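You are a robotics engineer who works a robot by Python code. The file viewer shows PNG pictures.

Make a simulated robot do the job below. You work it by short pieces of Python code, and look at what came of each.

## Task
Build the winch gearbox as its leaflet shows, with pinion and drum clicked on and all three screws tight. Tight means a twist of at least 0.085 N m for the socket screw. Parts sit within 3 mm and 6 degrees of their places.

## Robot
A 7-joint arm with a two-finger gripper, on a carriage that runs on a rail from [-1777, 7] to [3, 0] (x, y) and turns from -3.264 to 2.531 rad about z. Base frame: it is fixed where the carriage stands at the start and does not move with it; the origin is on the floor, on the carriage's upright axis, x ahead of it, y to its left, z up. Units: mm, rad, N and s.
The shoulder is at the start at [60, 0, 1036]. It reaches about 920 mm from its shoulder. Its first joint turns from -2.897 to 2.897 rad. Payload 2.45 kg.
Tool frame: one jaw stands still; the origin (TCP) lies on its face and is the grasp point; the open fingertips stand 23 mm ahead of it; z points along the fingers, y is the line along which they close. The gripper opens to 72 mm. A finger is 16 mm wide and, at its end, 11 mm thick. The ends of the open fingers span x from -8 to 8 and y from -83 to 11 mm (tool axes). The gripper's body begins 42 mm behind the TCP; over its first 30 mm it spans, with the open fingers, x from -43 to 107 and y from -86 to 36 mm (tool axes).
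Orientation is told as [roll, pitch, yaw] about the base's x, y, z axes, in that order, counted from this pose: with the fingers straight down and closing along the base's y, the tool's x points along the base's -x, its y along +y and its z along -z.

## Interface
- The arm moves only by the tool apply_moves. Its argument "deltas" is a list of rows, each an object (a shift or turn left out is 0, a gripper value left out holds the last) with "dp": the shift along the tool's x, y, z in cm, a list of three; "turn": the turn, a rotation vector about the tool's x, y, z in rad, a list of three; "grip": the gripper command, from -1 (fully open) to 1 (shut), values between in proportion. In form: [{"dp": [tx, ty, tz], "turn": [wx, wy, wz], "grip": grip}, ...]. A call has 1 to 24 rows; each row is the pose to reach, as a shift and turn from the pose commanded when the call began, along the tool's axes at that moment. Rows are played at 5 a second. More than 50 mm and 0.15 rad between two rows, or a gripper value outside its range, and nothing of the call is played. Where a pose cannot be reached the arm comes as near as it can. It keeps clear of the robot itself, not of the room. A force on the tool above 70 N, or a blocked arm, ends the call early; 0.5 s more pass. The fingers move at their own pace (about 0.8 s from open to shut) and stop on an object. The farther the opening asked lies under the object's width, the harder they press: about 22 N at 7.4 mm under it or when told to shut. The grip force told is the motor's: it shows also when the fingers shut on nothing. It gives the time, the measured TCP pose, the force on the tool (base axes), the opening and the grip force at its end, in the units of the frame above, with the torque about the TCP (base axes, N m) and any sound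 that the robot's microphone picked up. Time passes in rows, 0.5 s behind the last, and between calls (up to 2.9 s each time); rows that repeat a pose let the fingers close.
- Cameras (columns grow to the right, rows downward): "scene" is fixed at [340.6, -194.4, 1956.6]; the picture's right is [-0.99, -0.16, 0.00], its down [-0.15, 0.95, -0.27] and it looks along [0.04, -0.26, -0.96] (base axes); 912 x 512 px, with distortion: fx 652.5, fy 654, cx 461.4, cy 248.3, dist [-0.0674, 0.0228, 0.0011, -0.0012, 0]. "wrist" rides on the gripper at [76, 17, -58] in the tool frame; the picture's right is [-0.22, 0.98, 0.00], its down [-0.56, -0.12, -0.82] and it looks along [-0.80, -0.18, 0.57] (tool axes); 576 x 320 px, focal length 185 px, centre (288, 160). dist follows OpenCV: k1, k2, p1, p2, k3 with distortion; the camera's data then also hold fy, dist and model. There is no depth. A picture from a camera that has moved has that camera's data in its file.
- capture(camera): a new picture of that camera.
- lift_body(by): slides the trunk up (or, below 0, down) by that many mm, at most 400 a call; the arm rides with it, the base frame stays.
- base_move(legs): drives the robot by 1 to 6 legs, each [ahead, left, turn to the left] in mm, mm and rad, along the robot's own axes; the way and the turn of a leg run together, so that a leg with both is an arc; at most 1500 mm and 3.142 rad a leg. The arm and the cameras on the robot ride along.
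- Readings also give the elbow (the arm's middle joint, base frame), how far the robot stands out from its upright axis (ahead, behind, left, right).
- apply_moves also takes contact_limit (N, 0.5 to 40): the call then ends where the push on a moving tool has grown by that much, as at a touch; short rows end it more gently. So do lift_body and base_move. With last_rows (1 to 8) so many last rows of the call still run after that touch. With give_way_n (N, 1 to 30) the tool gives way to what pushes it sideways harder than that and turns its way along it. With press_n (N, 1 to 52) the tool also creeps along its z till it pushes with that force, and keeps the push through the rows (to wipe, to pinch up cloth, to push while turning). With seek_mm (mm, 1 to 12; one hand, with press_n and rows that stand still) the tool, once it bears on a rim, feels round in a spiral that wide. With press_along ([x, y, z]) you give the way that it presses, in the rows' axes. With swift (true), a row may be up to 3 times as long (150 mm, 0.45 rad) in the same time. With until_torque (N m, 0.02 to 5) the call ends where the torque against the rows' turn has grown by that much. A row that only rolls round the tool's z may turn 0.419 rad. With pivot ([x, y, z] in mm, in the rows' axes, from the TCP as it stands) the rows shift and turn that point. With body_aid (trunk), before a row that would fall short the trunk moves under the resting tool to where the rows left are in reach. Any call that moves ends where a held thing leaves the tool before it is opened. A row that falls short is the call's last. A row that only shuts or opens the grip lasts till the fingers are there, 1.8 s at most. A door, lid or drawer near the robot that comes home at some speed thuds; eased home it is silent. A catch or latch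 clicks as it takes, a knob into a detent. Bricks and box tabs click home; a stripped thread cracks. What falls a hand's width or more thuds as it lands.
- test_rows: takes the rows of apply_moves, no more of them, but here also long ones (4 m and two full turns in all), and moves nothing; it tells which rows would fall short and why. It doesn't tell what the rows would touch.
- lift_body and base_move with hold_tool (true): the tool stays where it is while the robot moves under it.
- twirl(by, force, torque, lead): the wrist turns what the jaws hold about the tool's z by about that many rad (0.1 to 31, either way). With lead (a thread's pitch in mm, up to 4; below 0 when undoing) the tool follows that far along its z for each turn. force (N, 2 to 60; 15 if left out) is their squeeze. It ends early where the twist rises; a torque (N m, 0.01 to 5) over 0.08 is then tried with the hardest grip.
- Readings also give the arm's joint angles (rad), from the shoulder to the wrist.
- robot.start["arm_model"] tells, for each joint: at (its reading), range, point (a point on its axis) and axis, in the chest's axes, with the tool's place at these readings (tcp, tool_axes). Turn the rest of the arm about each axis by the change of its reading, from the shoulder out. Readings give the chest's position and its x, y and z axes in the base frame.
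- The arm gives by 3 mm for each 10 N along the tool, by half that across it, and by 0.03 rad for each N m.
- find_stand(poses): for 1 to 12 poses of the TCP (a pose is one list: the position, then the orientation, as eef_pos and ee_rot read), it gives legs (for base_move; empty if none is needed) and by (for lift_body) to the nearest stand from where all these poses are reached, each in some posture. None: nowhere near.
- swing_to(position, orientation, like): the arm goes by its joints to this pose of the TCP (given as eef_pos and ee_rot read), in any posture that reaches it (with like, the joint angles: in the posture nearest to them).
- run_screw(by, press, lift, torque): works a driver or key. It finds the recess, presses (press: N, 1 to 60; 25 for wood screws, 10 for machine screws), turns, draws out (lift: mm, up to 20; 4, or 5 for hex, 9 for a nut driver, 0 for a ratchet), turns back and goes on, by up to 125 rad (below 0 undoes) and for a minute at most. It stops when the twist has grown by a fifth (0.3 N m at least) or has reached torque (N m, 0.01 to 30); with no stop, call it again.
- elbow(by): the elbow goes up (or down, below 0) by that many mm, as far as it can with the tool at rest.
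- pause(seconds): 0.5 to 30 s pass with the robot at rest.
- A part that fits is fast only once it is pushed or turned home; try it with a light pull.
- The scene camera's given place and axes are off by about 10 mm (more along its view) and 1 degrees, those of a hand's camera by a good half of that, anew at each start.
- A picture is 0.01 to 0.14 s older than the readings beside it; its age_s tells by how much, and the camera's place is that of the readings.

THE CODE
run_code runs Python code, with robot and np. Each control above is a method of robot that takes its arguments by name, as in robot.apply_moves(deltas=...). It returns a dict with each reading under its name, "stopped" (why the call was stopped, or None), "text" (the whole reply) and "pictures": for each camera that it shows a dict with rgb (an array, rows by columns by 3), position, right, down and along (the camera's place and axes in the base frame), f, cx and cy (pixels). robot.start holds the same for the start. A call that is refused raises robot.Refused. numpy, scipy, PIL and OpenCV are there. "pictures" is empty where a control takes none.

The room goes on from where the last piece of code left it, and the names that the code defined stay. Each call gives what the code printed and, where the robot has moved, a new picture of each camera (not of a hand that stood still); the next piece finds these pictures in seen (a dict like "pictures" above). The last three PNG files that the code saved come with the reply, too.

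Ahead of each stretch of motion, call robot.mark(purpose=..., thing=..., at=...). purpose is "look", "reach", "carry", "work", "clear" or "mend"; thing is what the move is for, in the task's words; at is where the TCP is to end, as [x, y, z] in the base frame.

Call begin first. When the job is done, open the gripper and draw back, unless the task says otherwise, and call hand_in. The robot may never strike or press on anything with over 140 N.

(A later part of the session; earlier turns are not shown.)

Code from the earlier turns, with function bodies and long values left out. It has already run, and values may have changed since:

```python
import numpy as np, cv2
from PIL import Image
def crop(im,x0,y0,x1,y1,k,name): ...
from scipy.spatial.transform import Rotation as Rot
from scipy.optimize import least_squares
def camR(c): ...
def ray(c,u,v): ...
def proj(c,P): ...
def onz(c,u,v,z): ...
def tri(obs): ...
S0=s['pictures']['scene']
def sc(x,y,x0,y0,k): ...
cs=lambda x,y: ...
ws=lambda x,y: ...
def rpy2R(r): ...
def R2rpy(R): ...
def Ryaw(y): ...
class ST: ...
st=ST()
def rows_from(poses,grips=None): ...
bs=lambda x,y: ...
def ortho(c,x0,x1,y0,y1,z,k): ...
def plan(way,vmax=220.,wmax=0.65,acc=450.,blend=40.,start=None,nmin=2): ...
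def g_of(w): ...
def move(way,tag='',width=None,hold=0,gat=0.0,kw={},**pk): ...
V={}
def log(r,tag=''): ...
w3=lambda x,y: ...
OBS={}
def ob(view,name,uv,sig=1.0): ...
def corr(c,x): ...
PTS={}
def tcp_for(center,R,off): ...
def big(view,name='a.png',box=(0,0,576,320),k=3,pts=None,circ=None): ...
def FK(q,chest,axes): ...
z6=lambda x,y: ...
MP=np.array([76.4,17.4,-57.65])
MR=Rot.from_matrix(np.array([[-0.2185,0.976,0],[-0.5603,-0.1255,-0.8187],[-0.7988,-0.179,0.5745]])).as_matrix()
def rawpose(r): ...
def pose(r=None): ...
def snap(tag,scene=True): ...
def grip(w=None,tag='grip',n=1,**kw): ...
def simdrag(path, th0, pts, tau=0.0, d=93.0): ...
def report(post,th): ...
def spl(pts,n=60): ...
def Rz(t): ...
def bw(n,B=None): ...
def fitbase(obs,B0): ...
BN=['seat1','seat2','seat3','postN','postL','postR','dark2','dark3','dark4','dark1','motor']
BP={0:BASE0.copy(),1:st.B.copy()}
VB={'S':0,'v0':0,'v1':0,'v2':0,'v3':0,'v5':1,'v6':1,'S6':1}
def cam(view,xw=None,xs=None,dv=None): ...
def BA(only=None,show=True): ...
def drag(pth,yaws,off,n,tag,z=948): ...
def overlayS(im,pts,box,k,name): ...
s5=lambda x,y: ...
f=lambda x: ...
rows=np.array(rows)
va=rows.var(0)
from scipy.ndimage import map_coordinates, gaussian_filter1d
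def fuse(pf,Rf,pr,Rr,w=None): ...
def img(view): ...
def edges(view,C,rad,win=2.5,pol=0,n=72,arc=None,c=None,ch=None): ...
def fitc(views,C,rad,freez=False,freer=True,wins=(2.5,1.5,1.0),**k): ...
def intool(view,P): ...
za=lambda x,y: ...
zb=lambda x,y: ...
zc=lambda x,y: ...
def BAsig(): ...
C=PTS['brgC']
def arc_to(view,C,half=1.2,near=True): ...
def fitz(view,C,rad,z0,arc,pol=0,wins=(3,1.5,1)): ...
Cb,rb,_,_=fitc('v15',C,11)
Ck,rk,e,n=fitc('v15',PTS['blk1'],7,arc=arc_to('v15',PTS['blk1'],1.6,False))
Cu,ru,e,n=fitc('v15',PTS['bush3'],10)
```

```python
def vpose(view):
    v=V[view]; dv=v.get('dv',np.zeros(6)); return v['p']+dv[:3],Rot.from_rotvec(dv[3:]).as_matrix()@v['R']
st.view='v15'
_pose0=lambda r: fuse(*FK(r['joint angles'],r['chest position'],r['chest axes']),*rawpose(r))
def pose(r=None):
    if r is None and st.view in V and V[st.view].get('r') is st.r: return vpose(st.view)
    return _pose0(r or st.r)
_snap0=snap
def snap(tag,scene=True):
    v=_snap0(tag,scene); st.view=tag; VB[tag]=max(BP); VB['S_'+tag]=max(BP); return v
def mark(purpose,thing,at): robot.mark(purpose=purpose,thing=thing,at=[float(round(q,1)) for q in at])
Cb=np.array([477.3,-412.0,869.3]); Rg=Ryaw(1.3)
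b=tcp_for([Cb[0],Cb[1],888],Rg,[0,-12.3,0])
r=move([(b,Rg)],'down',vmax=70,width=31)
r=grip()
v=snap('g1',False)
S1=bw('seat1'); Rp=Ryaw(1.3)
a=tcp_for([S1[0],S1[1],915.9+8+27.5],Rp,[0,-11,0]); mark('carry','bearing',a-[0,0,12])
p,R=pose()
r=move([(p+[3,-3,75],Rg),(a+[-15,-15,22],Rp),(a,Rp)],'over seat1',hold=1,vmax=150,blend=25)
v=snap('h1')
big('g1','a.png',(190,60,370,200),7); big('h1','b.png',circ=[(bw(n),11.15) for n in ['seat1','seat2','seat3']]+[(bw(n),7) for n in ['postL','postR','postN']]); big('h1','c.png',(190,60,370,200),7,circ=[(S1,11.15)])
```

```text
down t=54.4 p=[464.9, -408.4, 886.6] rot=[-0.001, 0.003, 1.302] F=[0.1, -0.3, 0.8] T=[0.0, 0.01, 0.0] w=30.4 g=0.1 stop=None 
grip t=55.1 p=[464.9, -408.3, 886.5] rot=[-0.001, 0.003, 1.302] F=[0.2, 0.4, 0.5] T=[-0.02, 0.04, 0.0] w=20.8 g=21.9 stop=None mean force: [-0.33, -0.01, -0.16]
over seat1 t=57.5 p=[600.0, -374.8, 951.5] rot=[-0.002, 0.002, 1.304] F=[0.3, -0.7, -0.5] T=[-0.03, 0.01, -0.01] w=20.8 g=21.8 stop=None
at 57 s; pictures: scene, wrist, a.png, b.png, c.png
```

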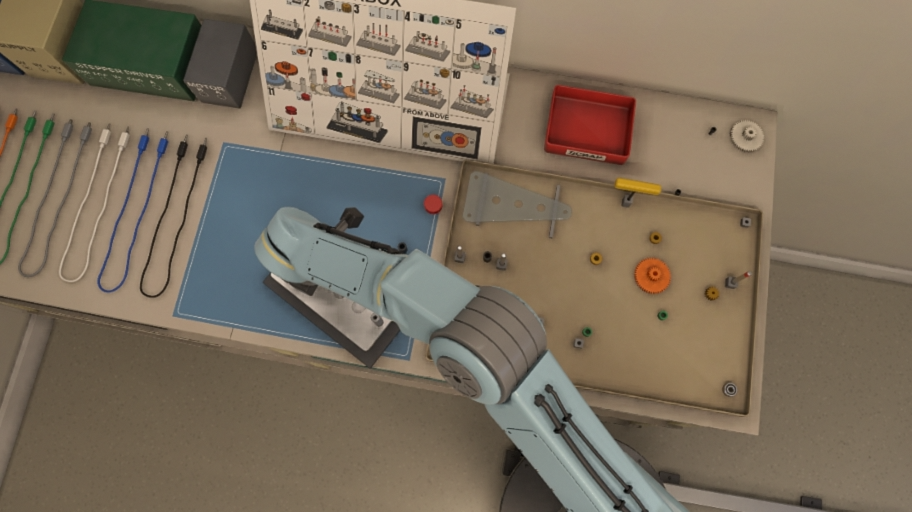

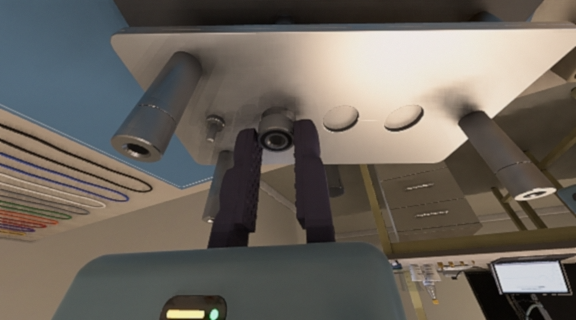

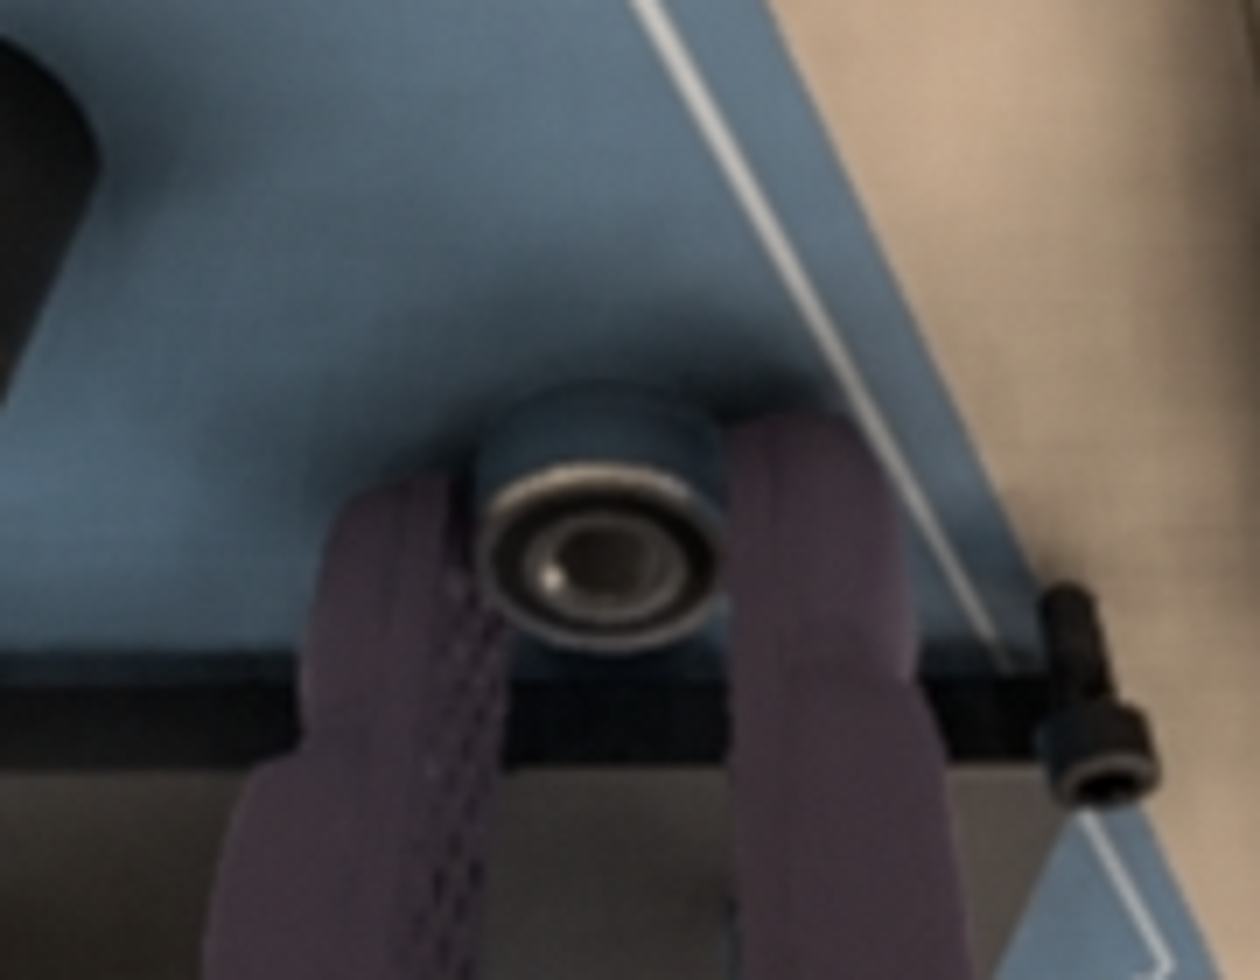

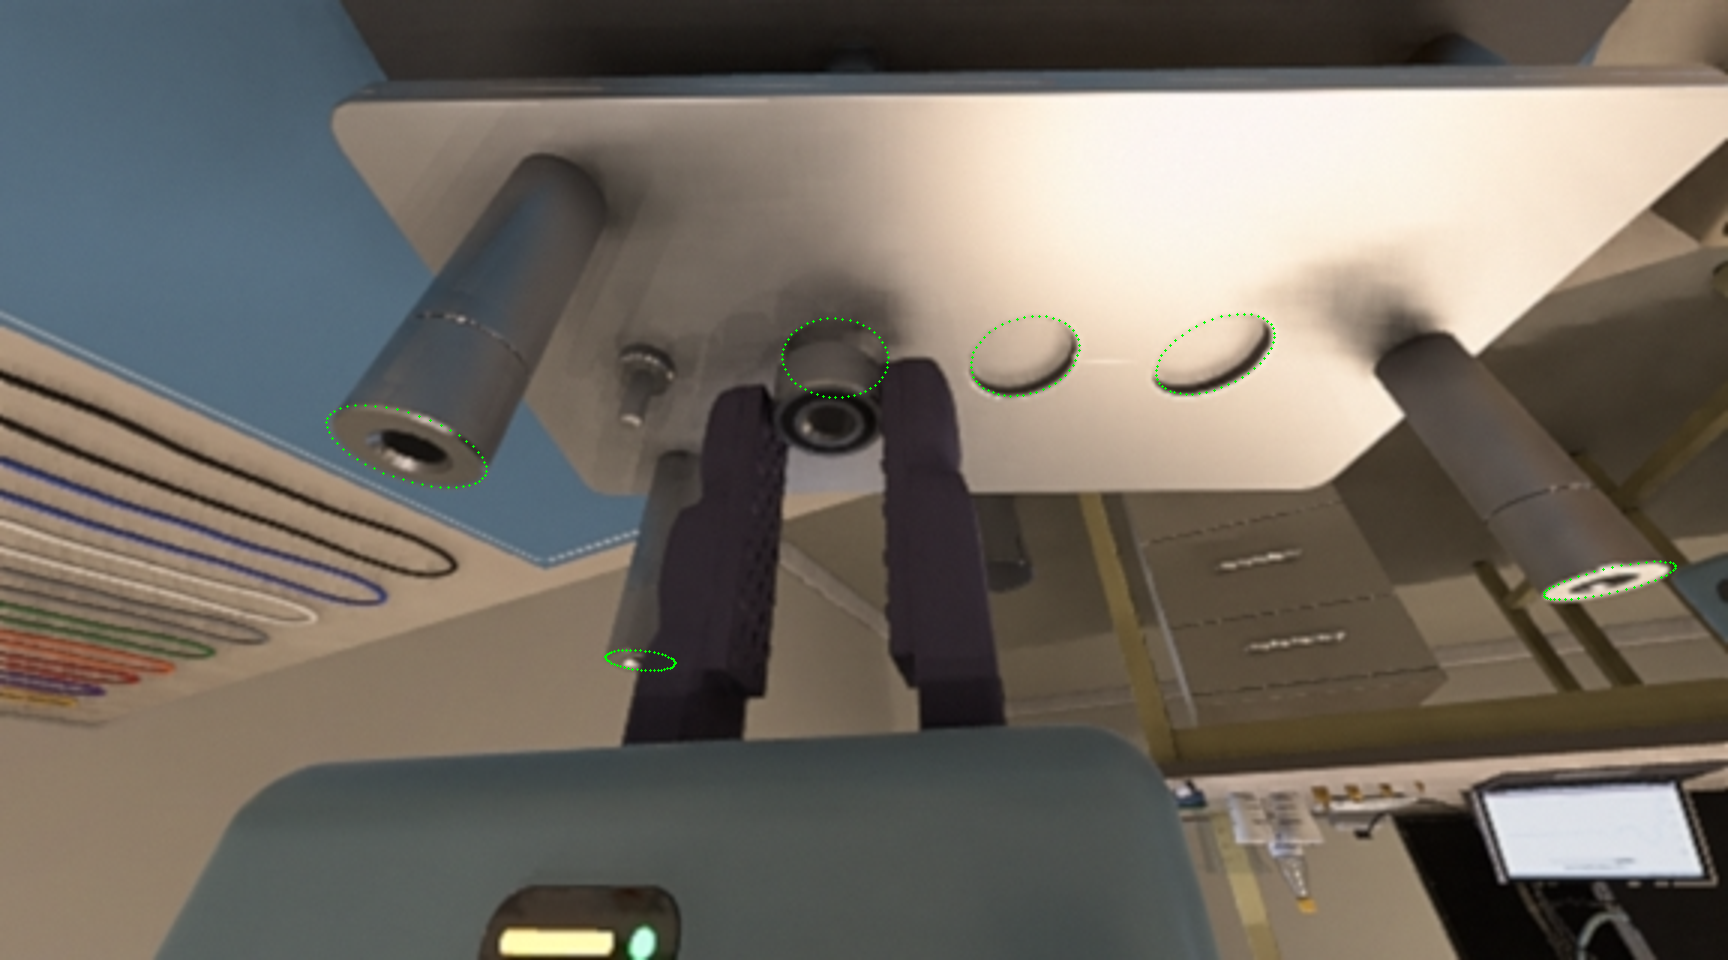

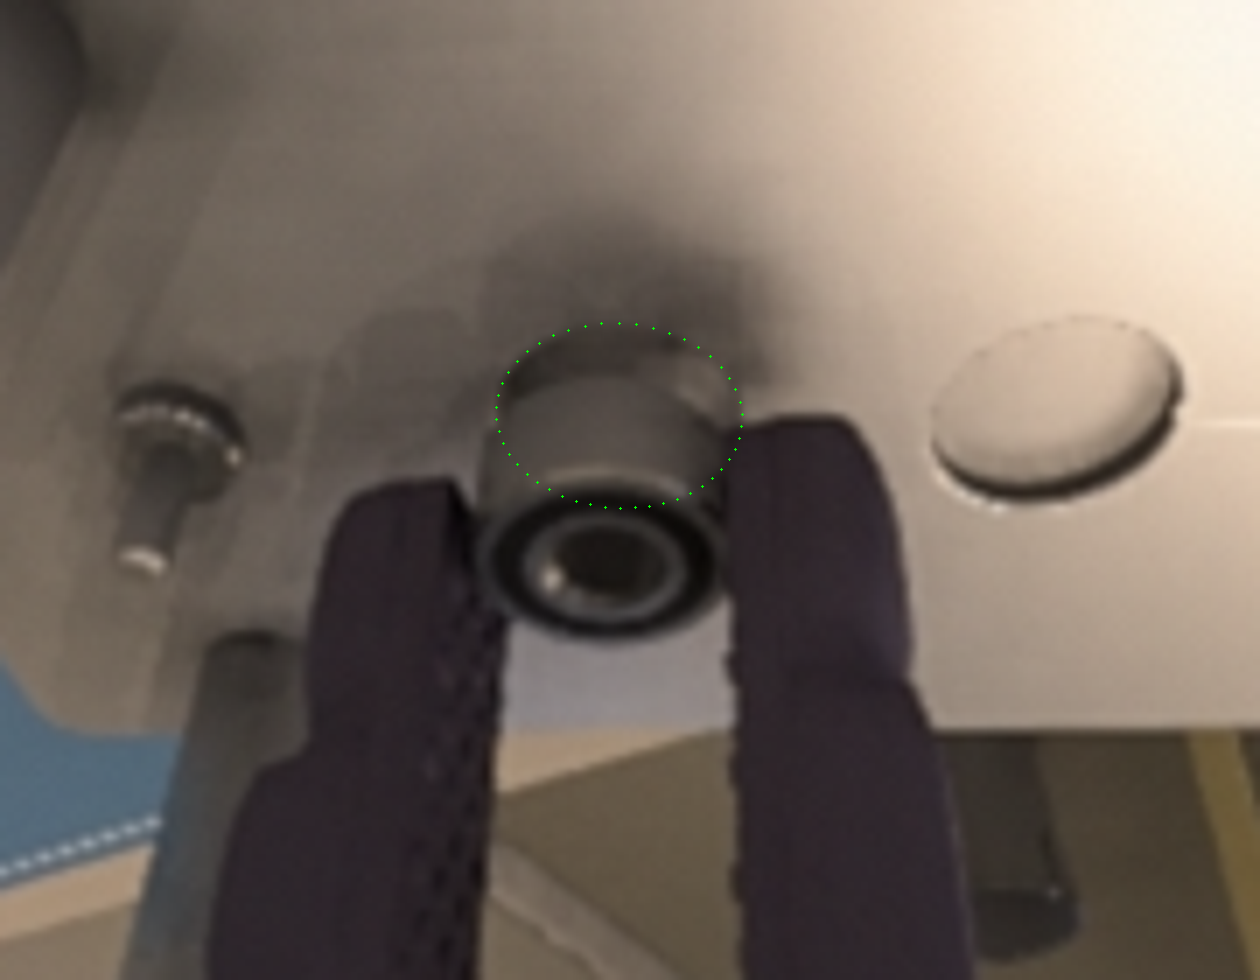

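```python
def locate(view,obs,show=True):
    """obs: list of (world point, uv, sigma px). refines the view's pose"""
    f=lambda d: np.concatenate([d/[.5,.5,.5,.0008,.0008,.0008]]+[(proj(cam(view,dv=d),P)[0]-uv)/sg for P,uv,sg in obs])
    so=least_squares(f,np.zeros(6),loss='soft_l1',x_scale=[1,1,1,.002,.002,.002]); V[view]['dv']=so.x
    if show: print('locate',view,so.x[:3].round(2),(so.x[3:]*1000).round(1),'res px',[tuple((proj(cam(view),P)[0]-uv).round(1).tolist()) for P,uv,sg in obs])
def locbase(view,names,add=True,**k):
    obs=[]
    for n in names:
        rad=11.15 if n.startswith('seat') else 7.0
        C,rr,e,m=fitc(view,bw(n),rad,wins=(2,1.2,1)); uv=proj(cam(view),C)[0]; print(' ',n,(C-bw(n)).round(2),round(rr,2),round(e,2),m)
        obs.append((bw(n),uv,0.25))
        if add: ob(view,n,uv,0.4)
    locate(view,obs)
locbase('h1',['seat2','seat3','postR','postN'])
for rad,pol in [(9.0,1),(6.64,-1)]:
    C0=onz(cam('g1'),*sc(604,562,190,60,7),869.3)
    C,rr,e,m=fitc('g1',C0,rad,pol=pol,wins=(1.5,1,1)); print(C,rr,e,intool('g1',C))
print('bottom',fitz('g1',C,11,860.5,arc_to('g1',C,1.0)), V['g1']['p'])
print('seat in tool',intool('h1',bw('seat1')))
```

```text
seat2 [ 0.38 -0.41  0.  ] 11.22 0.1 72
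  seat3 [ 0.74 -0.4   0.  ] 11.25 0.11 72
  postR [-0.34  0.04  0.  ] 6.93 0.21 68
  postN [0.17 0.6  0.  ] 6.8 0.2 72
locate h1 [-0.24 -0.19  0.28] [-0.2 -0.3 -0. ] res px [(0.4, 0.3), (0.8, 0.1), (-0.1, 0.0), (-0.2, -0.8)]
[ 474.126 -411.681  869.3  ] 9.538648247461454 0.1668307226971451 [  0.936 -10.557  17.121]
[ 474.456 -410.909  869.3  ] 6.748487756687679 0.0984330555264931 [  0.104 -10.67   17.12 ]
bottom (np.float64(858.4538572459035), 0.10112848236394253, 38) [ 464.185 -407.953  886.409]
seat in tool [ -1.118 -10.33   35.763]
at 57 s; pictures: none, as the robot has not moved
```

```python
def descend(xy_tool,target,z_fast,z_end,R,limit=8,v=8.,tag='descend',kw={},vfast=22):
    """bring the part's axis (xy_tool in the tool frame) over target, TCP down to z_fast, then slowly to z_end"""
    p,_=pose(); a=tcp_for([target[0],target[1],z_fast],R,[xy_tool[0],xy_tool[1],0]); ps=[]
    n=max(1,int(np.ceil(abs(p[2]-z_fast)/(vfast*0.2))))
    for i in range(1,n+1):
        q=a.copy(); q[2]=p[2]+(z_fast-p[2])*i/n
        if i==1 and n>2: q[:2]=0.5*(p[:2]+a[:2])
        ps.append((q,R))
    m=min(24-n,max(1,int(np.ceil(abs(z_fast-z_end)/(v*0.2)))))
    for i in range(1,m+1): ps.append((a+[0,0,(z_end-z_fast)*i/m],R))
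    return log(robot.apply_moves(deltas=rows_from(ps),contact_limit=limit,**kw),tag)
p,R=pose(); print(p)
r=descend([0.2,-10.7],bw('seat1'),p[2]-7,p[2]-16,Rp)
v=snap('i1',False); big('i1','c.png',(190,60,370,200),7,circ=[(S1,11.15)])
locbase('i1',['seat2','seat3','postR','postN'],add=False); print(pose()[0],intool('i1',bw('seat1')))
```

```text
[ 599.464 -374.402  951.685]
descend t=59.2 p=[600.7, -372.3, 938.6] rot=[0.001, -0.006, 1.293] F=[-1.5, 3.2, 6.4] T=[0.01, 0.02, 0.02] w=20.8 g=21.4 stop=None 
  seat2 [ 0.16 -1.07  0.  ] 11.11 0.11 72
  seat3 [ 0.82 -1.15  0.  ] 11.12 0.1 72
  postR [-0.83  0.34  0.  ] 7.72 0.29 60
  postN [ 2.03 -0.12  0.  ] 5.42 0.14 55
locate i1 [-0.69 -0.74  0.6 ] [ 0.6 -0.4  0.7] res px [(-0.3, 1.5), (-0.2, 1.2), (0.0, -0.1), (1.9, -1.3)]
[ 599.816 -372.792  939.395] [  0.667 -10.518  23.438]
at 59 s; pictures: scene, wrist, c.png
```

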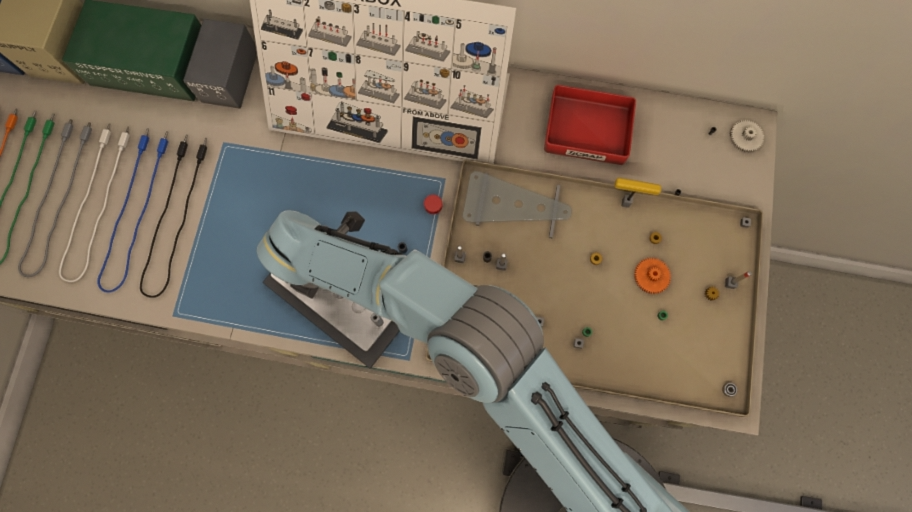

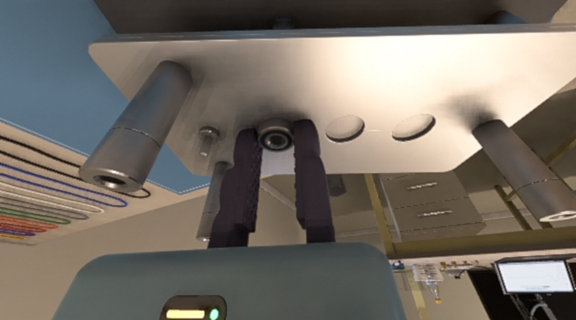

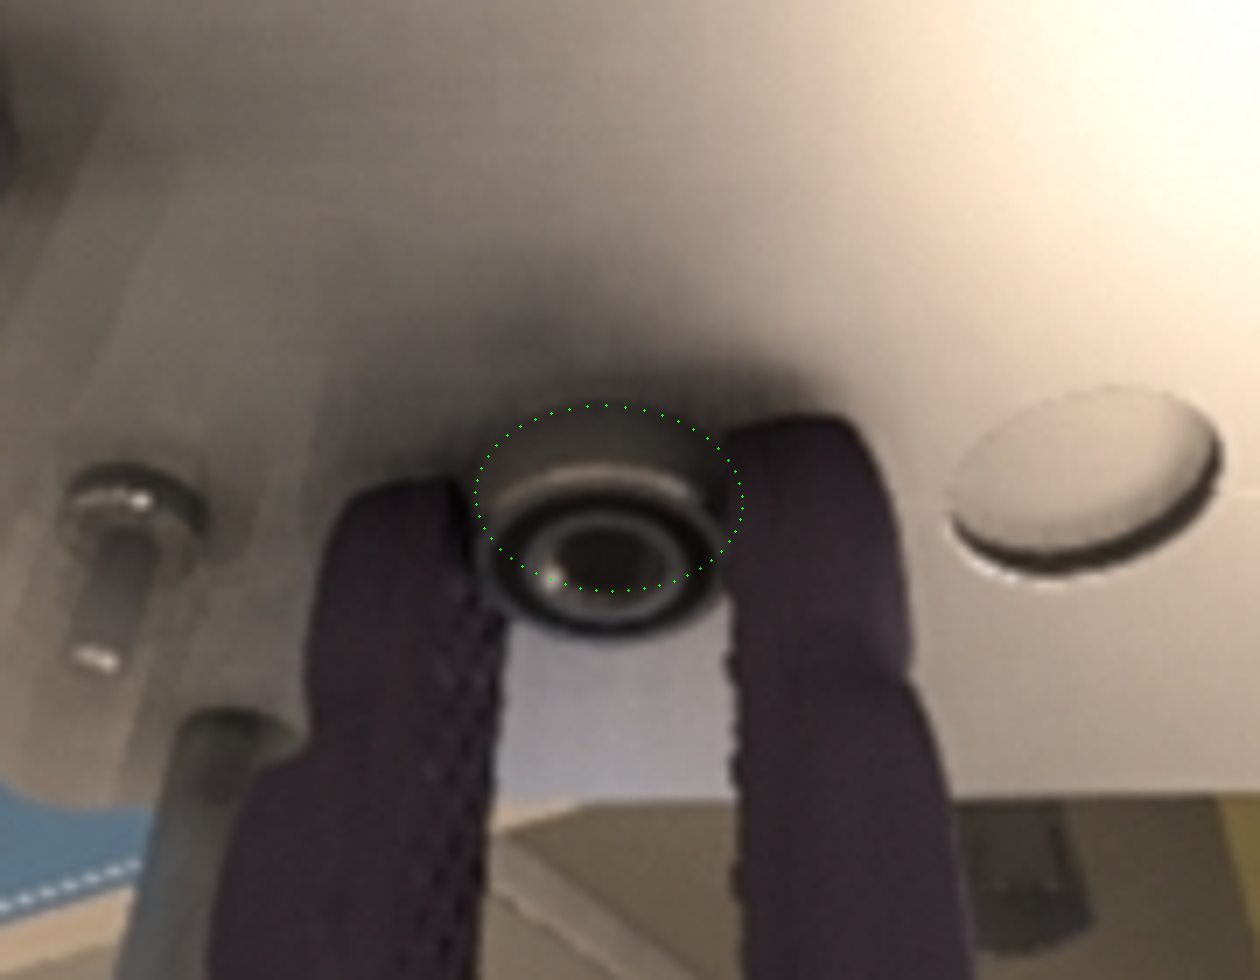

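```python
def release(width,dy=1.2,dz=0.0,tag='open'):
    p,R=pose(); return log(robot.apply_moves(deltas=[{'dp':[0,dy/20,-dz/20],'grip':g_of(width)},{'dp':[0,dy/10,-dz/10]}]),tag)
def hover(P,R,yoff,ztcp): return tcp_for([P[0],P[1],ztcp],R,[0,yoff,0])
p,R=pose(); mark('clear','bearing',p+[0,0,60])
r=release(31,dz=2.5)
Rg=Ryaw(1.57); CB=PTS['brgB']; a=hover(CB,Rg,-14,925)
mark('reach','bearing',hover(CB,Rg,-12.3,892))
p,R=pose()
r=move([(p+[0,0,66],Rp),(a+[25,-5,80],Rg),(a,Rg)],'over brgB',hold=1); print(r['joint angles'])
v=snap('p2'); big('p2','a.png',(190,20,370,160),7,circ=[(CB,11)]); crop(v['s']['rgb'],250,210,440,380,6,'c.png')
```

```text
open t=60.0 p=[599.1, -374.0, 938.6] rot=[0.003, -0.004, 1.293] F=[-1.5, 0.6, 2.1] T=[-0.02, -0.04, -0.02] w=30.3 g=0.0 stop=None 
over brgB t=63.2 p=[280.7, -291.6, 923.1] rot=[0.002, 0.0, 1.57] F=[0.4, 0.1, -0.1] T=[-0.01, 0.01, 0.01] w=31.2 g=0.0 stop=None 
[0.475, 0.599, 0.258, 2.389, -0.778, 0.257, -1.773]
at 63 s; pictures: scene, wrist, a.png, c.png
```

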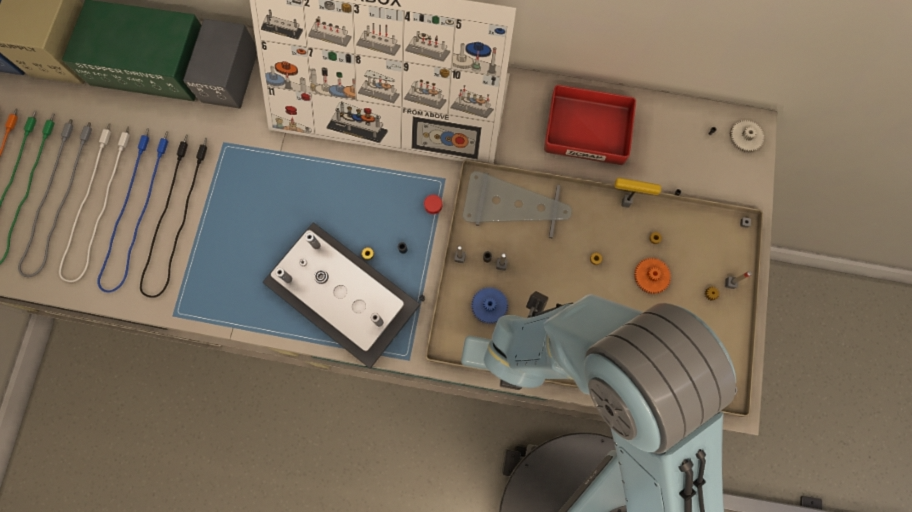

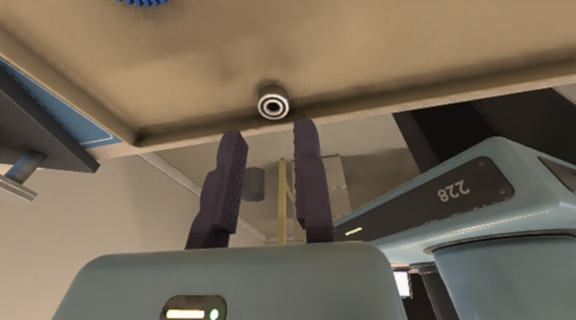

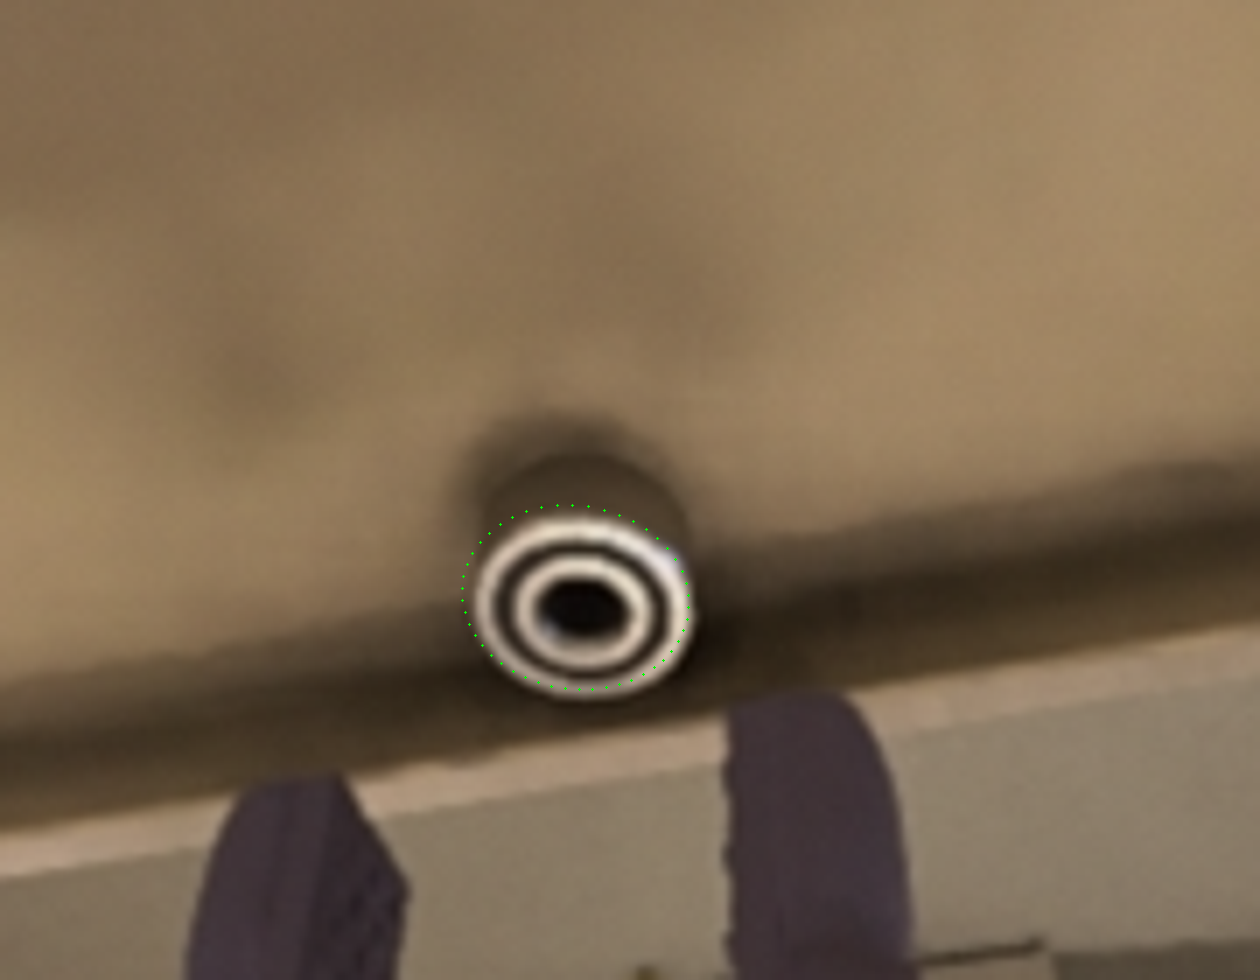

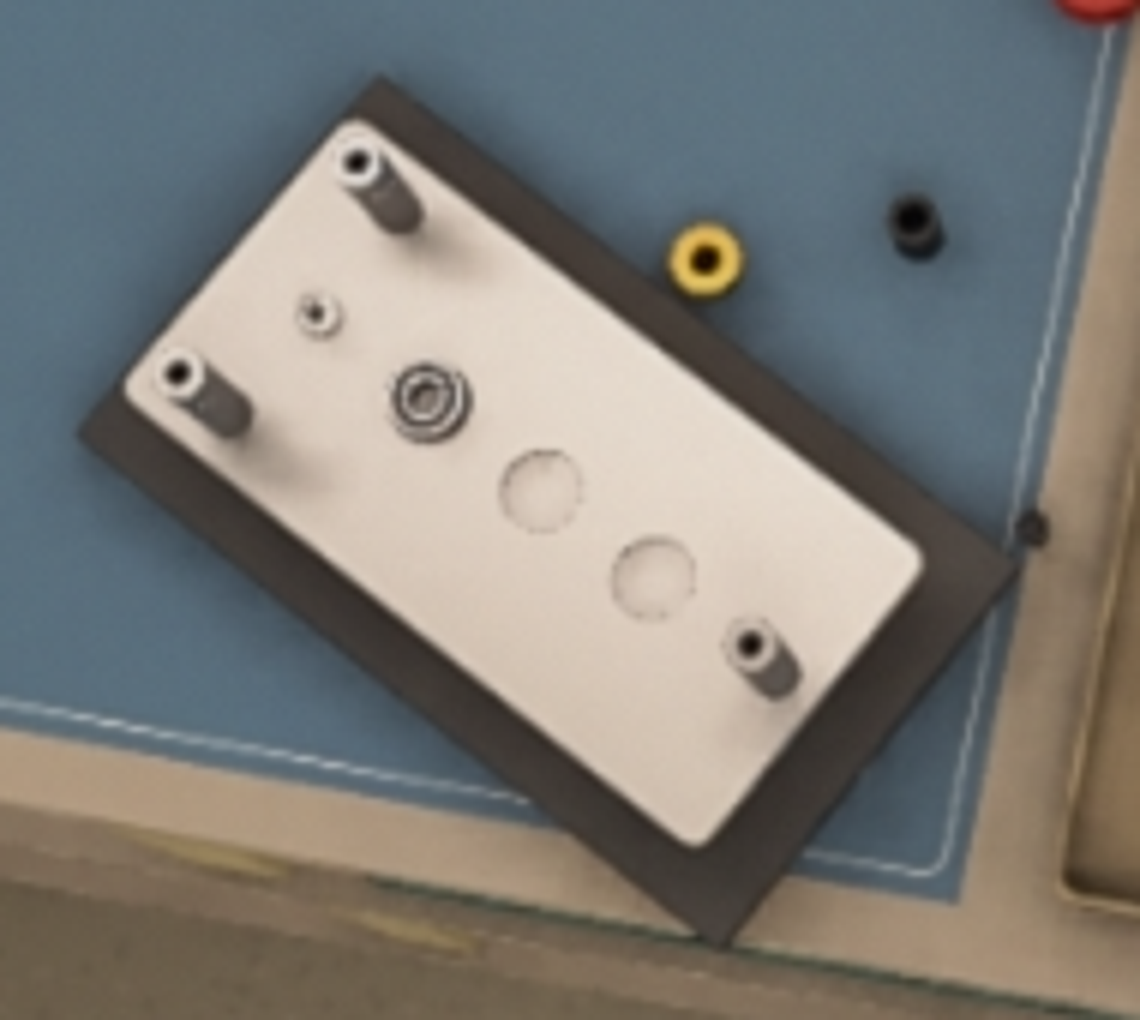

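```python
C0=onz(cam('p2'),*sc(583,608,190,20,7),873)
for rad,pol in [(10.8,-1),(9.0,1),(6.64,-1),(4.2,1)]:
    C,rr,e,m=fitc('p2',C0,rad,pol=pol,wins=(1,1,.8)); print(C,rr,e)
C,_,_,_=fitc('p2',C0,6.64,pol=-1,wins=(1,1,.8))
print('bottom',fitz('p2',C,11,863.5,arc_to('p2',C,1.0)))
print(tri([(cam('p2'),*proj(cam('p2'),C)[0]),(cam('S'),*OBS[('S','brgB')][0])]))
print('wall top',[onz(cam('p2'),*sc(x,y,190,20,7),z) for x,y in [(100,822),(1200,630)] for z in (874,880)])
print('wall top S',[onz(cam('S'),*cs(x,y),z) for x,y in [(200,1146),(450,1186)] for z in (874,880)])
```

```text
[ 295.56  -288.488  873.   ] 10.785639332065863 0.10337199992165974
[ 295.717 -288.55   873.   ] 8.784573854018827 0.09278862664022759
[ 295.625 -288.532  873.   ] 6.81612996394987 0.0853602048684364
[ 295.408 -288.786  873.   ] 4.421487618728332 0.17140390357053897
bottom (np.float64(862.5536331865359), 0.08500187112509516, 40)
(array([ 295.204, -290.366,  875.283]), [array([-0.3, -0. ]), array([0.1, 0.1])])
wall top [array([ 358.972, -272.875,  874.   ]), array([ 353.672, -278.474,  880.   ]), array([ 235.646, -273.751,  874.   ]), array([ 237.516, -279.299,  880.   ])]
wall top S [array([ 345.259, -279.284,  874.   ]), array([ 345.194, -278.812,  880.   ]), array([ 241.348, -281.029,  874.   ]), array([ 241.856, -280.547,  880.   ])]
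at 63 s; pictures: none, as the robot has not moved
```

```python
CB=np.array([295.6,-288.7,873]); 
b=tcp_for([CB[0],CB[1],891.5],Rg,[-0.8,-12.5,0])
r=move([(b,Rg)],'down',vmax=60,kw=dict())
r=grip()
v=snap('g2',False)
def held_bearing(view,ztop):
    c=cam(view); C0=onz(c,275.8,139.8,ztop)
    C1,r1,e1,_=fitc(view,C0,6.7,pol=-1,wins=(2.5,1.5,1)); C2,r2,e2,_=fitc(view,C1,8.9,pol=1,wins=(1,1,1))
    print('held',intool(view,C1).round(2),round(r1,2),round(e1,2),intool(view,C2).round(2),round(r2,2),round(e2,2)); return intool(view,C1),C1
H,C1=held_bearing('g2',873)
S2=bw('seat2'); a=tcp_for([S2[0],S2[1],915.9+7+H[2]+9.3],Rp,[H[0],H[1],0]); mark('carry','bearing',a-[0,0,10])
p,R=pose()
r=move([(p+[3,-6,60],Rg),(np.array([440,-335,1015]),Ryaw(1.4)),(a+[-5,0,62],Rp),(a,Rp)],'over seat2',hold=1,blend=35)
v=snap('h2',False)
big('g2','a.png',(190,60,370,200),5,circ=[(C1,6.7)]); big('h2','b.png',circ=[(bw(n),11.15) for n in ['seat1','seat2','seat3']]+[(bw(n),7) for n in ['postL','postR','postN']])
locbase('h2',['seat3','postR','postN']); print('seat in tool',intool('h2',S2))
```

```text
down t=64.4 p=[281.7, -288.6, 891.7] rot=[0.002, -0.002, 1.57] F=[0.2, -0.3, -0.8] T=[0.0, -0.02, 0.03] w=31.2 g=0.1 stop=None 
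grip t=65.2 p=[281.7, -288.6, 891.9] rot=[0.0, 0.0, 1.57] F=[-0.1, 0.0, 0.0] T=[0.03, 0.01, 0.01] w=20.7 g=22.3 stop=None mean force: [-0.15, 0.2, 0.09]
held [  0.68 -10.65  18.62] 6.74 0.09 [  0.78 -10.7   18.62] 9.05 0.09
over seat2 t=68.0 p=[563.8, -355.2, 953.8] rot=[0.004, -0.001, 1.3] F=[-0.2, 0.0, -1.3] T=[-0.01, 0.0, 0.0] w=20.7 g=21.0 stop=None 
  seat3 [ 0.23 -0.85  0.  ] 11.1 0.1 72
  postR [ 0.09 -1.94  0.  ] 9.11 0.16 25
  postN [ 1.1  -2.11  0.  ] 6.58 0.2 70
locate h2 [-0.86  1.82  0.16] [-0.4 -0.3  1.5] res px [(-1.4, -0.8), (0.1, 0.2), (0.2, -0.0)]
seat in tool [  2.211 -12.893  37.481]
at 68 s; pictures: scene, wrist, a.png, b.png
```

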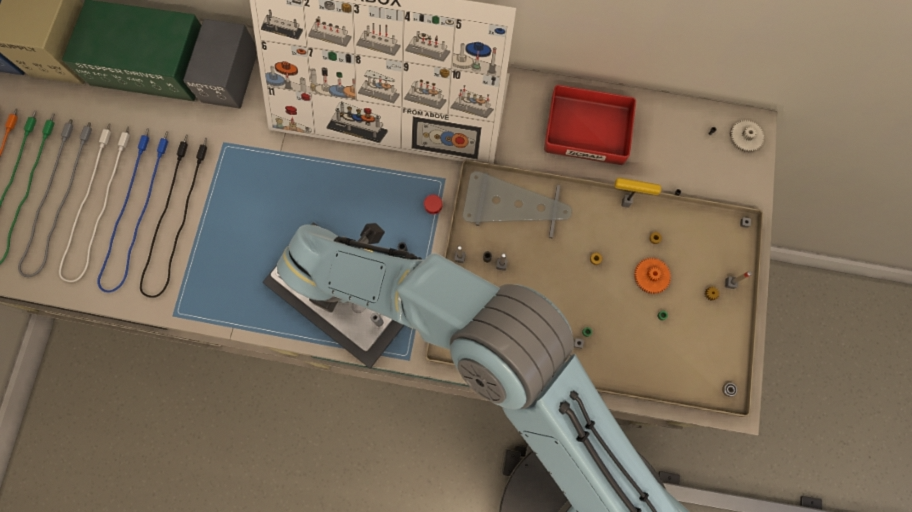

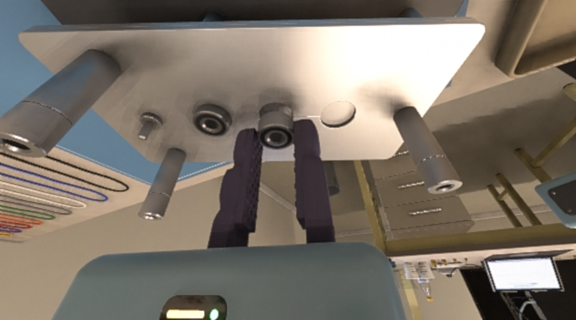

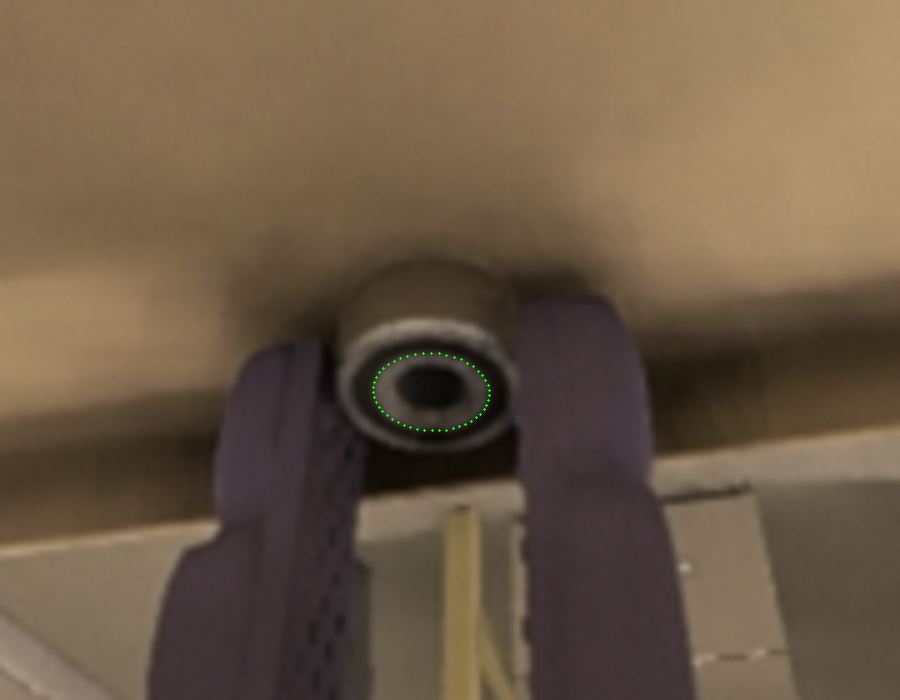

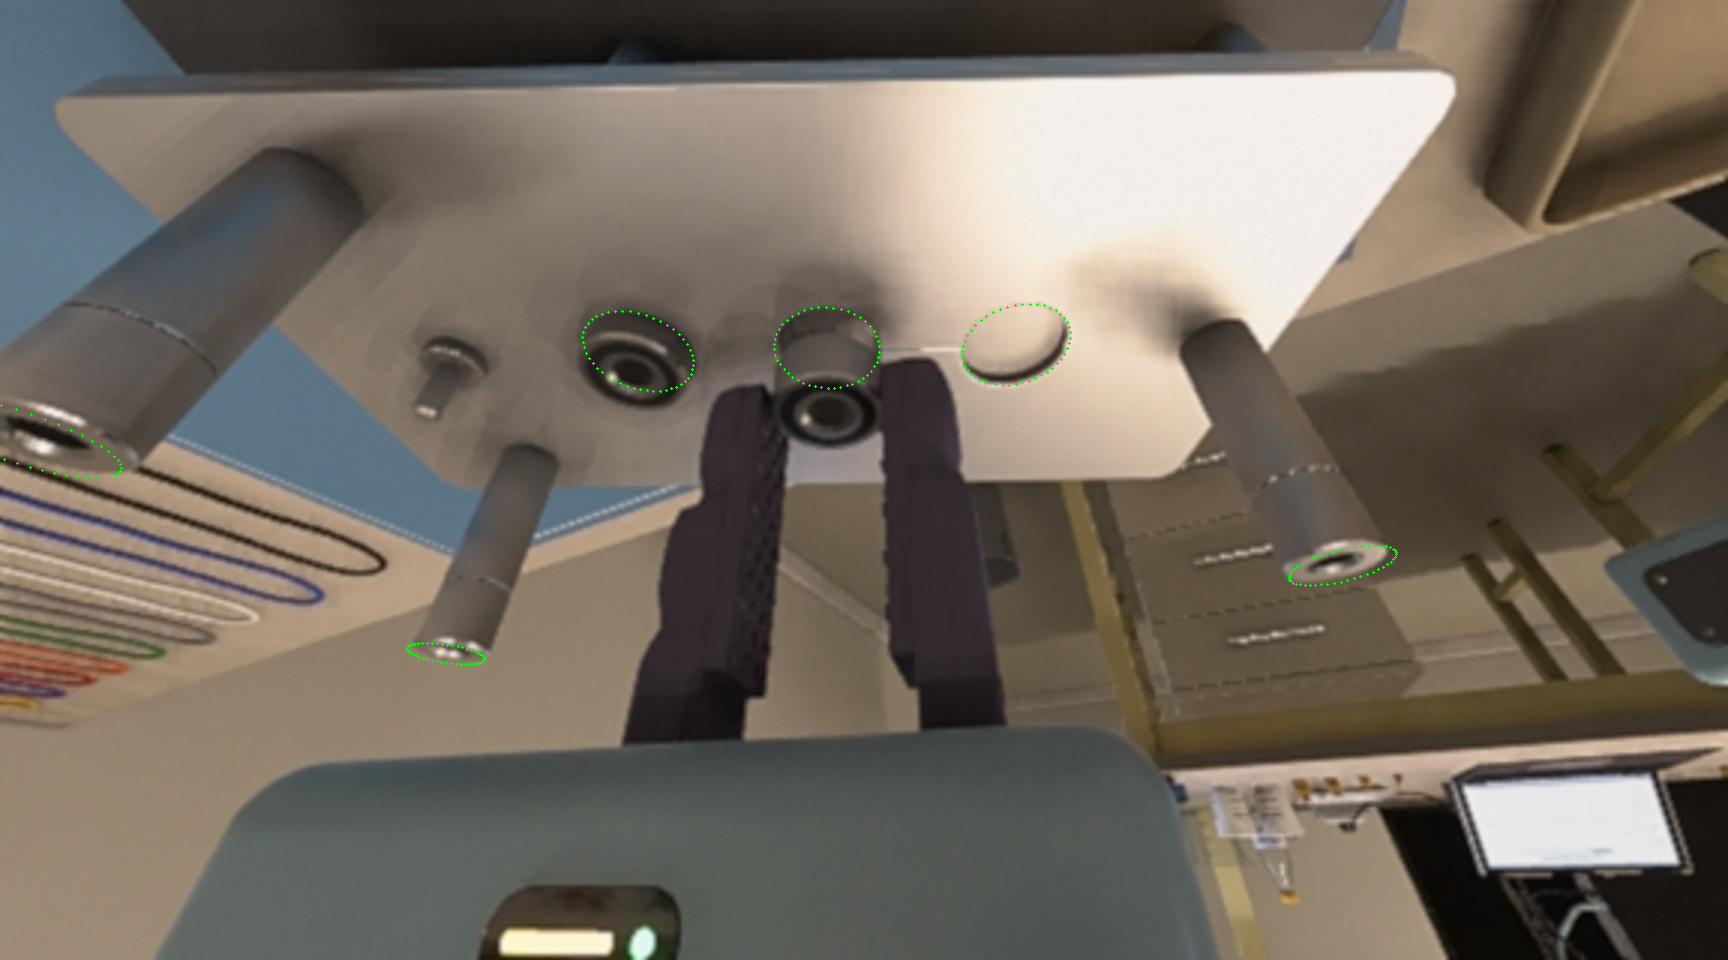

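```python
from matplotlib.path import Path as MPath
```

```text
Traceback (most recent call last):
  File "code40", line 2, in <module>
    from matplotlib.path import Path as MPath
ModuleNotFoundError: No module named 'matplotlib'
at 68 s; pictures: none, as the robot has not moved
```

```python
for k in [k for k in OBS if k[0]=='h2']: del OBS[k]
def fmask(view):
    """True where the hand hides the scene"""
    w=V[view]['width']; t=cam('T'); m=np.zeros((320,576),np.uint8)
    for y0,sg in((0,1),(-w,-1)):
        for (z0,z1,th,hw) in((24,2,12.5,9),(3,-45,16,10.5)):
            P=np.array([[x,y0+sg*yy,z] for x in(-hw,hw) for yy in(-1,th) for z in(z0,z1)])
            cv2.fillConvexPoly(m,cv2.convexHull(np.round(proj(t,P)).astype(np.int32)),1)
    cv2.fillPoly(m,[np.array([[48,320],[78,266],[100,251],[365,238],[392,252],[412,320]])],1)
    return cv2.dilate(m,np.ones((3,3),np.uint8))>0
def g_circle(C,rad,n=40,arc=None,pol=0):
    a=np.linspace(0,2*np.pi,n,endpoint=False) if arc is None else np.linspace(*arc,n)
    D=np.stack([np.cos(a),np.sin(a),0*a],1); T=np.stack([-np.sin(a),np.cos(a),0*a],1)
    return np.array(C)+rad*D,T,D*pol
def g_line(A,B,n=20):
    A=np.array(A,float);B=np.array(B,float); t=np.linspace(0,1,n)[:,None]; return A+t*(B-A),np.tile((B-A)/np.linalg.norm(B-A),(n,1)),np.zeros((n,3))
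def g_cyl(C,rad,z0,z1,eye,n=12):
    d=np.array(eye[:2])-C[:2]; L=np.linalg.norm(d); a0=np.arctan2(d[1],d[0]); b=np.arccos(min(rad/L,1))
    parts=[g_line([C[0]+rad*np.cos(a),C[1]+rad*np.sin(a),z0],[C[0]+rad*np.cos(a),C[1]+rad*np.sin(a),z1],n) for a in(a0-b,a0+b)]
    return tuple(np.concatenate(q) for q in zip(*parts))
def cat(L): return tuple(np.concatenate(q) for q in zip(*L))
def search(view,c,G,win,mask=None,minstr=2.0):
    P,T,D=G; im=img(view).astype(float); uv=proj(c,P); tg=proj(c,P+0.1*T)-uv; N=np.stack([tg[:,1],-tg[:,0]],1); N/=np.linalg.norm(N,axis=1)[:,None]+1e-12
    pol=np.sign(((proj(c,P+0.1*D)-uv)*N).sum(1))
    t=np.arange(-win-1,win+1.01,0.1); X=uv[:,None]+t[None,:,None]*N[:,None]
    pr=np.stack([map_coordinates(im[...,k],[X[...,1],X[...,0]],order=3,mode='nearest') for k in range(3)],-1)
    g=gaussian_filter1d(pr,3,axis=1,order=1)*10
    sc_=np.where(pol[:,None]==0,np.linalg.norm(g,axis=2)/1.73,pol[:,None]*g.mean(2)); sc_[:,np.abs(t)>win]=-1e3
    j=sc_.argmax(1); stg=sc_[np.arange(len(P)),j]
    ok=(np.abs(t[j])<win-0.05)&(stg>minstr)&(uv[:,0]>2)&(uv[:,0]<im.shape[1]-3)&(uv[:,1]>2)&(uv[:,1]<im.shape[0]-3)&(((P-c['position'])@c['along'])>5)
    if mask is not None: ok&=~mask[np.clip(uv[:,1].round().astype(int),0,319),np.clip(uv[:,0].round().astype(int),0,575)]
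    return ok,uv+t[j][:,None]*N,N,np.minimum(1,np.maximum(stg,0)/12)**.5
GEO=dict(hw=48.,u0=-113.,u1=95.,rp=7.0,zpl=915.9,zpo=968.,pv=36.,pu=-81.9,pn=82.9,rs=11.15)
st.seats=[2,3]; st.extra=lambda eye: []
def base_geom(eye,g=GEO,B=None,seats=None):
    B=st.B if B is None else B; w=lambda *q: bw(q,B); L=[]
    for v_,u_ in((g['pv'],g['pu']),(-g['pv'],g['pu']),(0,g['pn'])):
        C=w(v_,u_,g['zpo']); L+=[g_circle(C,g['rp'],28),g_cyl(C,g['rp'],g['zpl']+4,g['zpo']-2,eye,12)]
        d=eye-C; a=np.arctan2(d[1],d[0]); L.append(g_circle([C[0],C[1],g['zpl']],g['rp'],10,(a-1.2,a+1.2)))
    for k in (st.seats if seats is None else seats): L.append(g_circle(w(0,40*(k-2),g['zpl']),g['rs'],40))
    h,a,b,z=g['hw'],g['u0'],g['u1'],g['zpl']
    L+=[g_line(w(h,a+7,z),w(h,b-7,z),30),g_line(w(-h,a+7,z),w(-h,b-7,z),30),g_line(w(-h+7,a,z),w(h-7,a,z),16),g_line(w(-h+7,b,z),w(h-7,b,z),16)]
    return cat(L)
def track(view,geom=None,wins=(2.5,1.5,1.0),show=None,prior=(.55,.0008),reset=True):
    geom=geom or (lambda eye: cat([base_geom(eye)]+st.extra(eye))); m=fmask(view)
    if reset: V[view]['dv']=np.zeros(6)
    for win in wins:
        c=cam(view); G=geom(c['position']); ok,e,N,wt=search(view,c,G,win,m)
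        f=lambda d: np.r_[((proj(cam(view,dv=d),G[0][ok])-e[ok])*N[ok]).sum(1)*wt[ok]/0.35,2.0*d/([prior[0]]*3+[prior[1]]*3)]
        rho=lambda z: np.where(np.arange(len(z))<ok.sum(),[np.log1p(z),1/(1+z),-1/(1+z)**2],[z,np.ones_like(z),0*z])
        so=least_squares(f,V[view]['dv'],loss=rho,x_scale=[1,1,1,.002,.002,.002]); V[view]['dv']=so.x
    print('track',view,so.x[:3].round(2),(so.x[3:]*1000).round(1),'n',ok.sum(),'med px',round(float(np.median(np.abs(so.fun[:-6])))*0.35,2))
    if show: draw(view,G[0],show)
def draw(view,P,name,box=(0,0,576,260),k=3):
    x0,y0,x1,y1=box; o=np.array(Image.fromarray(img(view)[y0:y1,x0:x1]).resize((int((x1-x0)*k),int((y1-y0)*k)),Image.BICUBIC))
    for q in (proj(cam(view),P)+0.5-[x0,y0])*k:
        if np.all(np.abs(q)<1e4): cv2.circle(o,(int(q[0]),int(q[1])),1,(0,255,0),-1)
    Image.fromarray(o).save(name)
V['h2']['dv']=np.zeros(6)
for vw,pts in [('h2',[(760,85),(750,481),(1370,205),(230,290)]),('h1',[(760,97),(1100,491),(1560,290),(400,225)])]:
    print([ (Rz(-st.B[2])@(onz(cam(vw),*w3(*q),915.9)-[st.B[0],st.B[1],0])).round(1) for q in pts])
```

```text
[array([-49. ,  -6.1, 915.9]), array([ 47.6, -25.2, 915.9]), array([-29.9,  93.2, 915.9]), array([ -17.4, -111.2,  915.9])]
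[array([-49.5, -47.9, 915.9]), array([ 50.6,  33.2, 915.9]), array([-16. ,  97.5, 915.9]), array([ -31.4, -111.5,  915.9])]
at 68 s; pictures: none, as the robot has not moved
```

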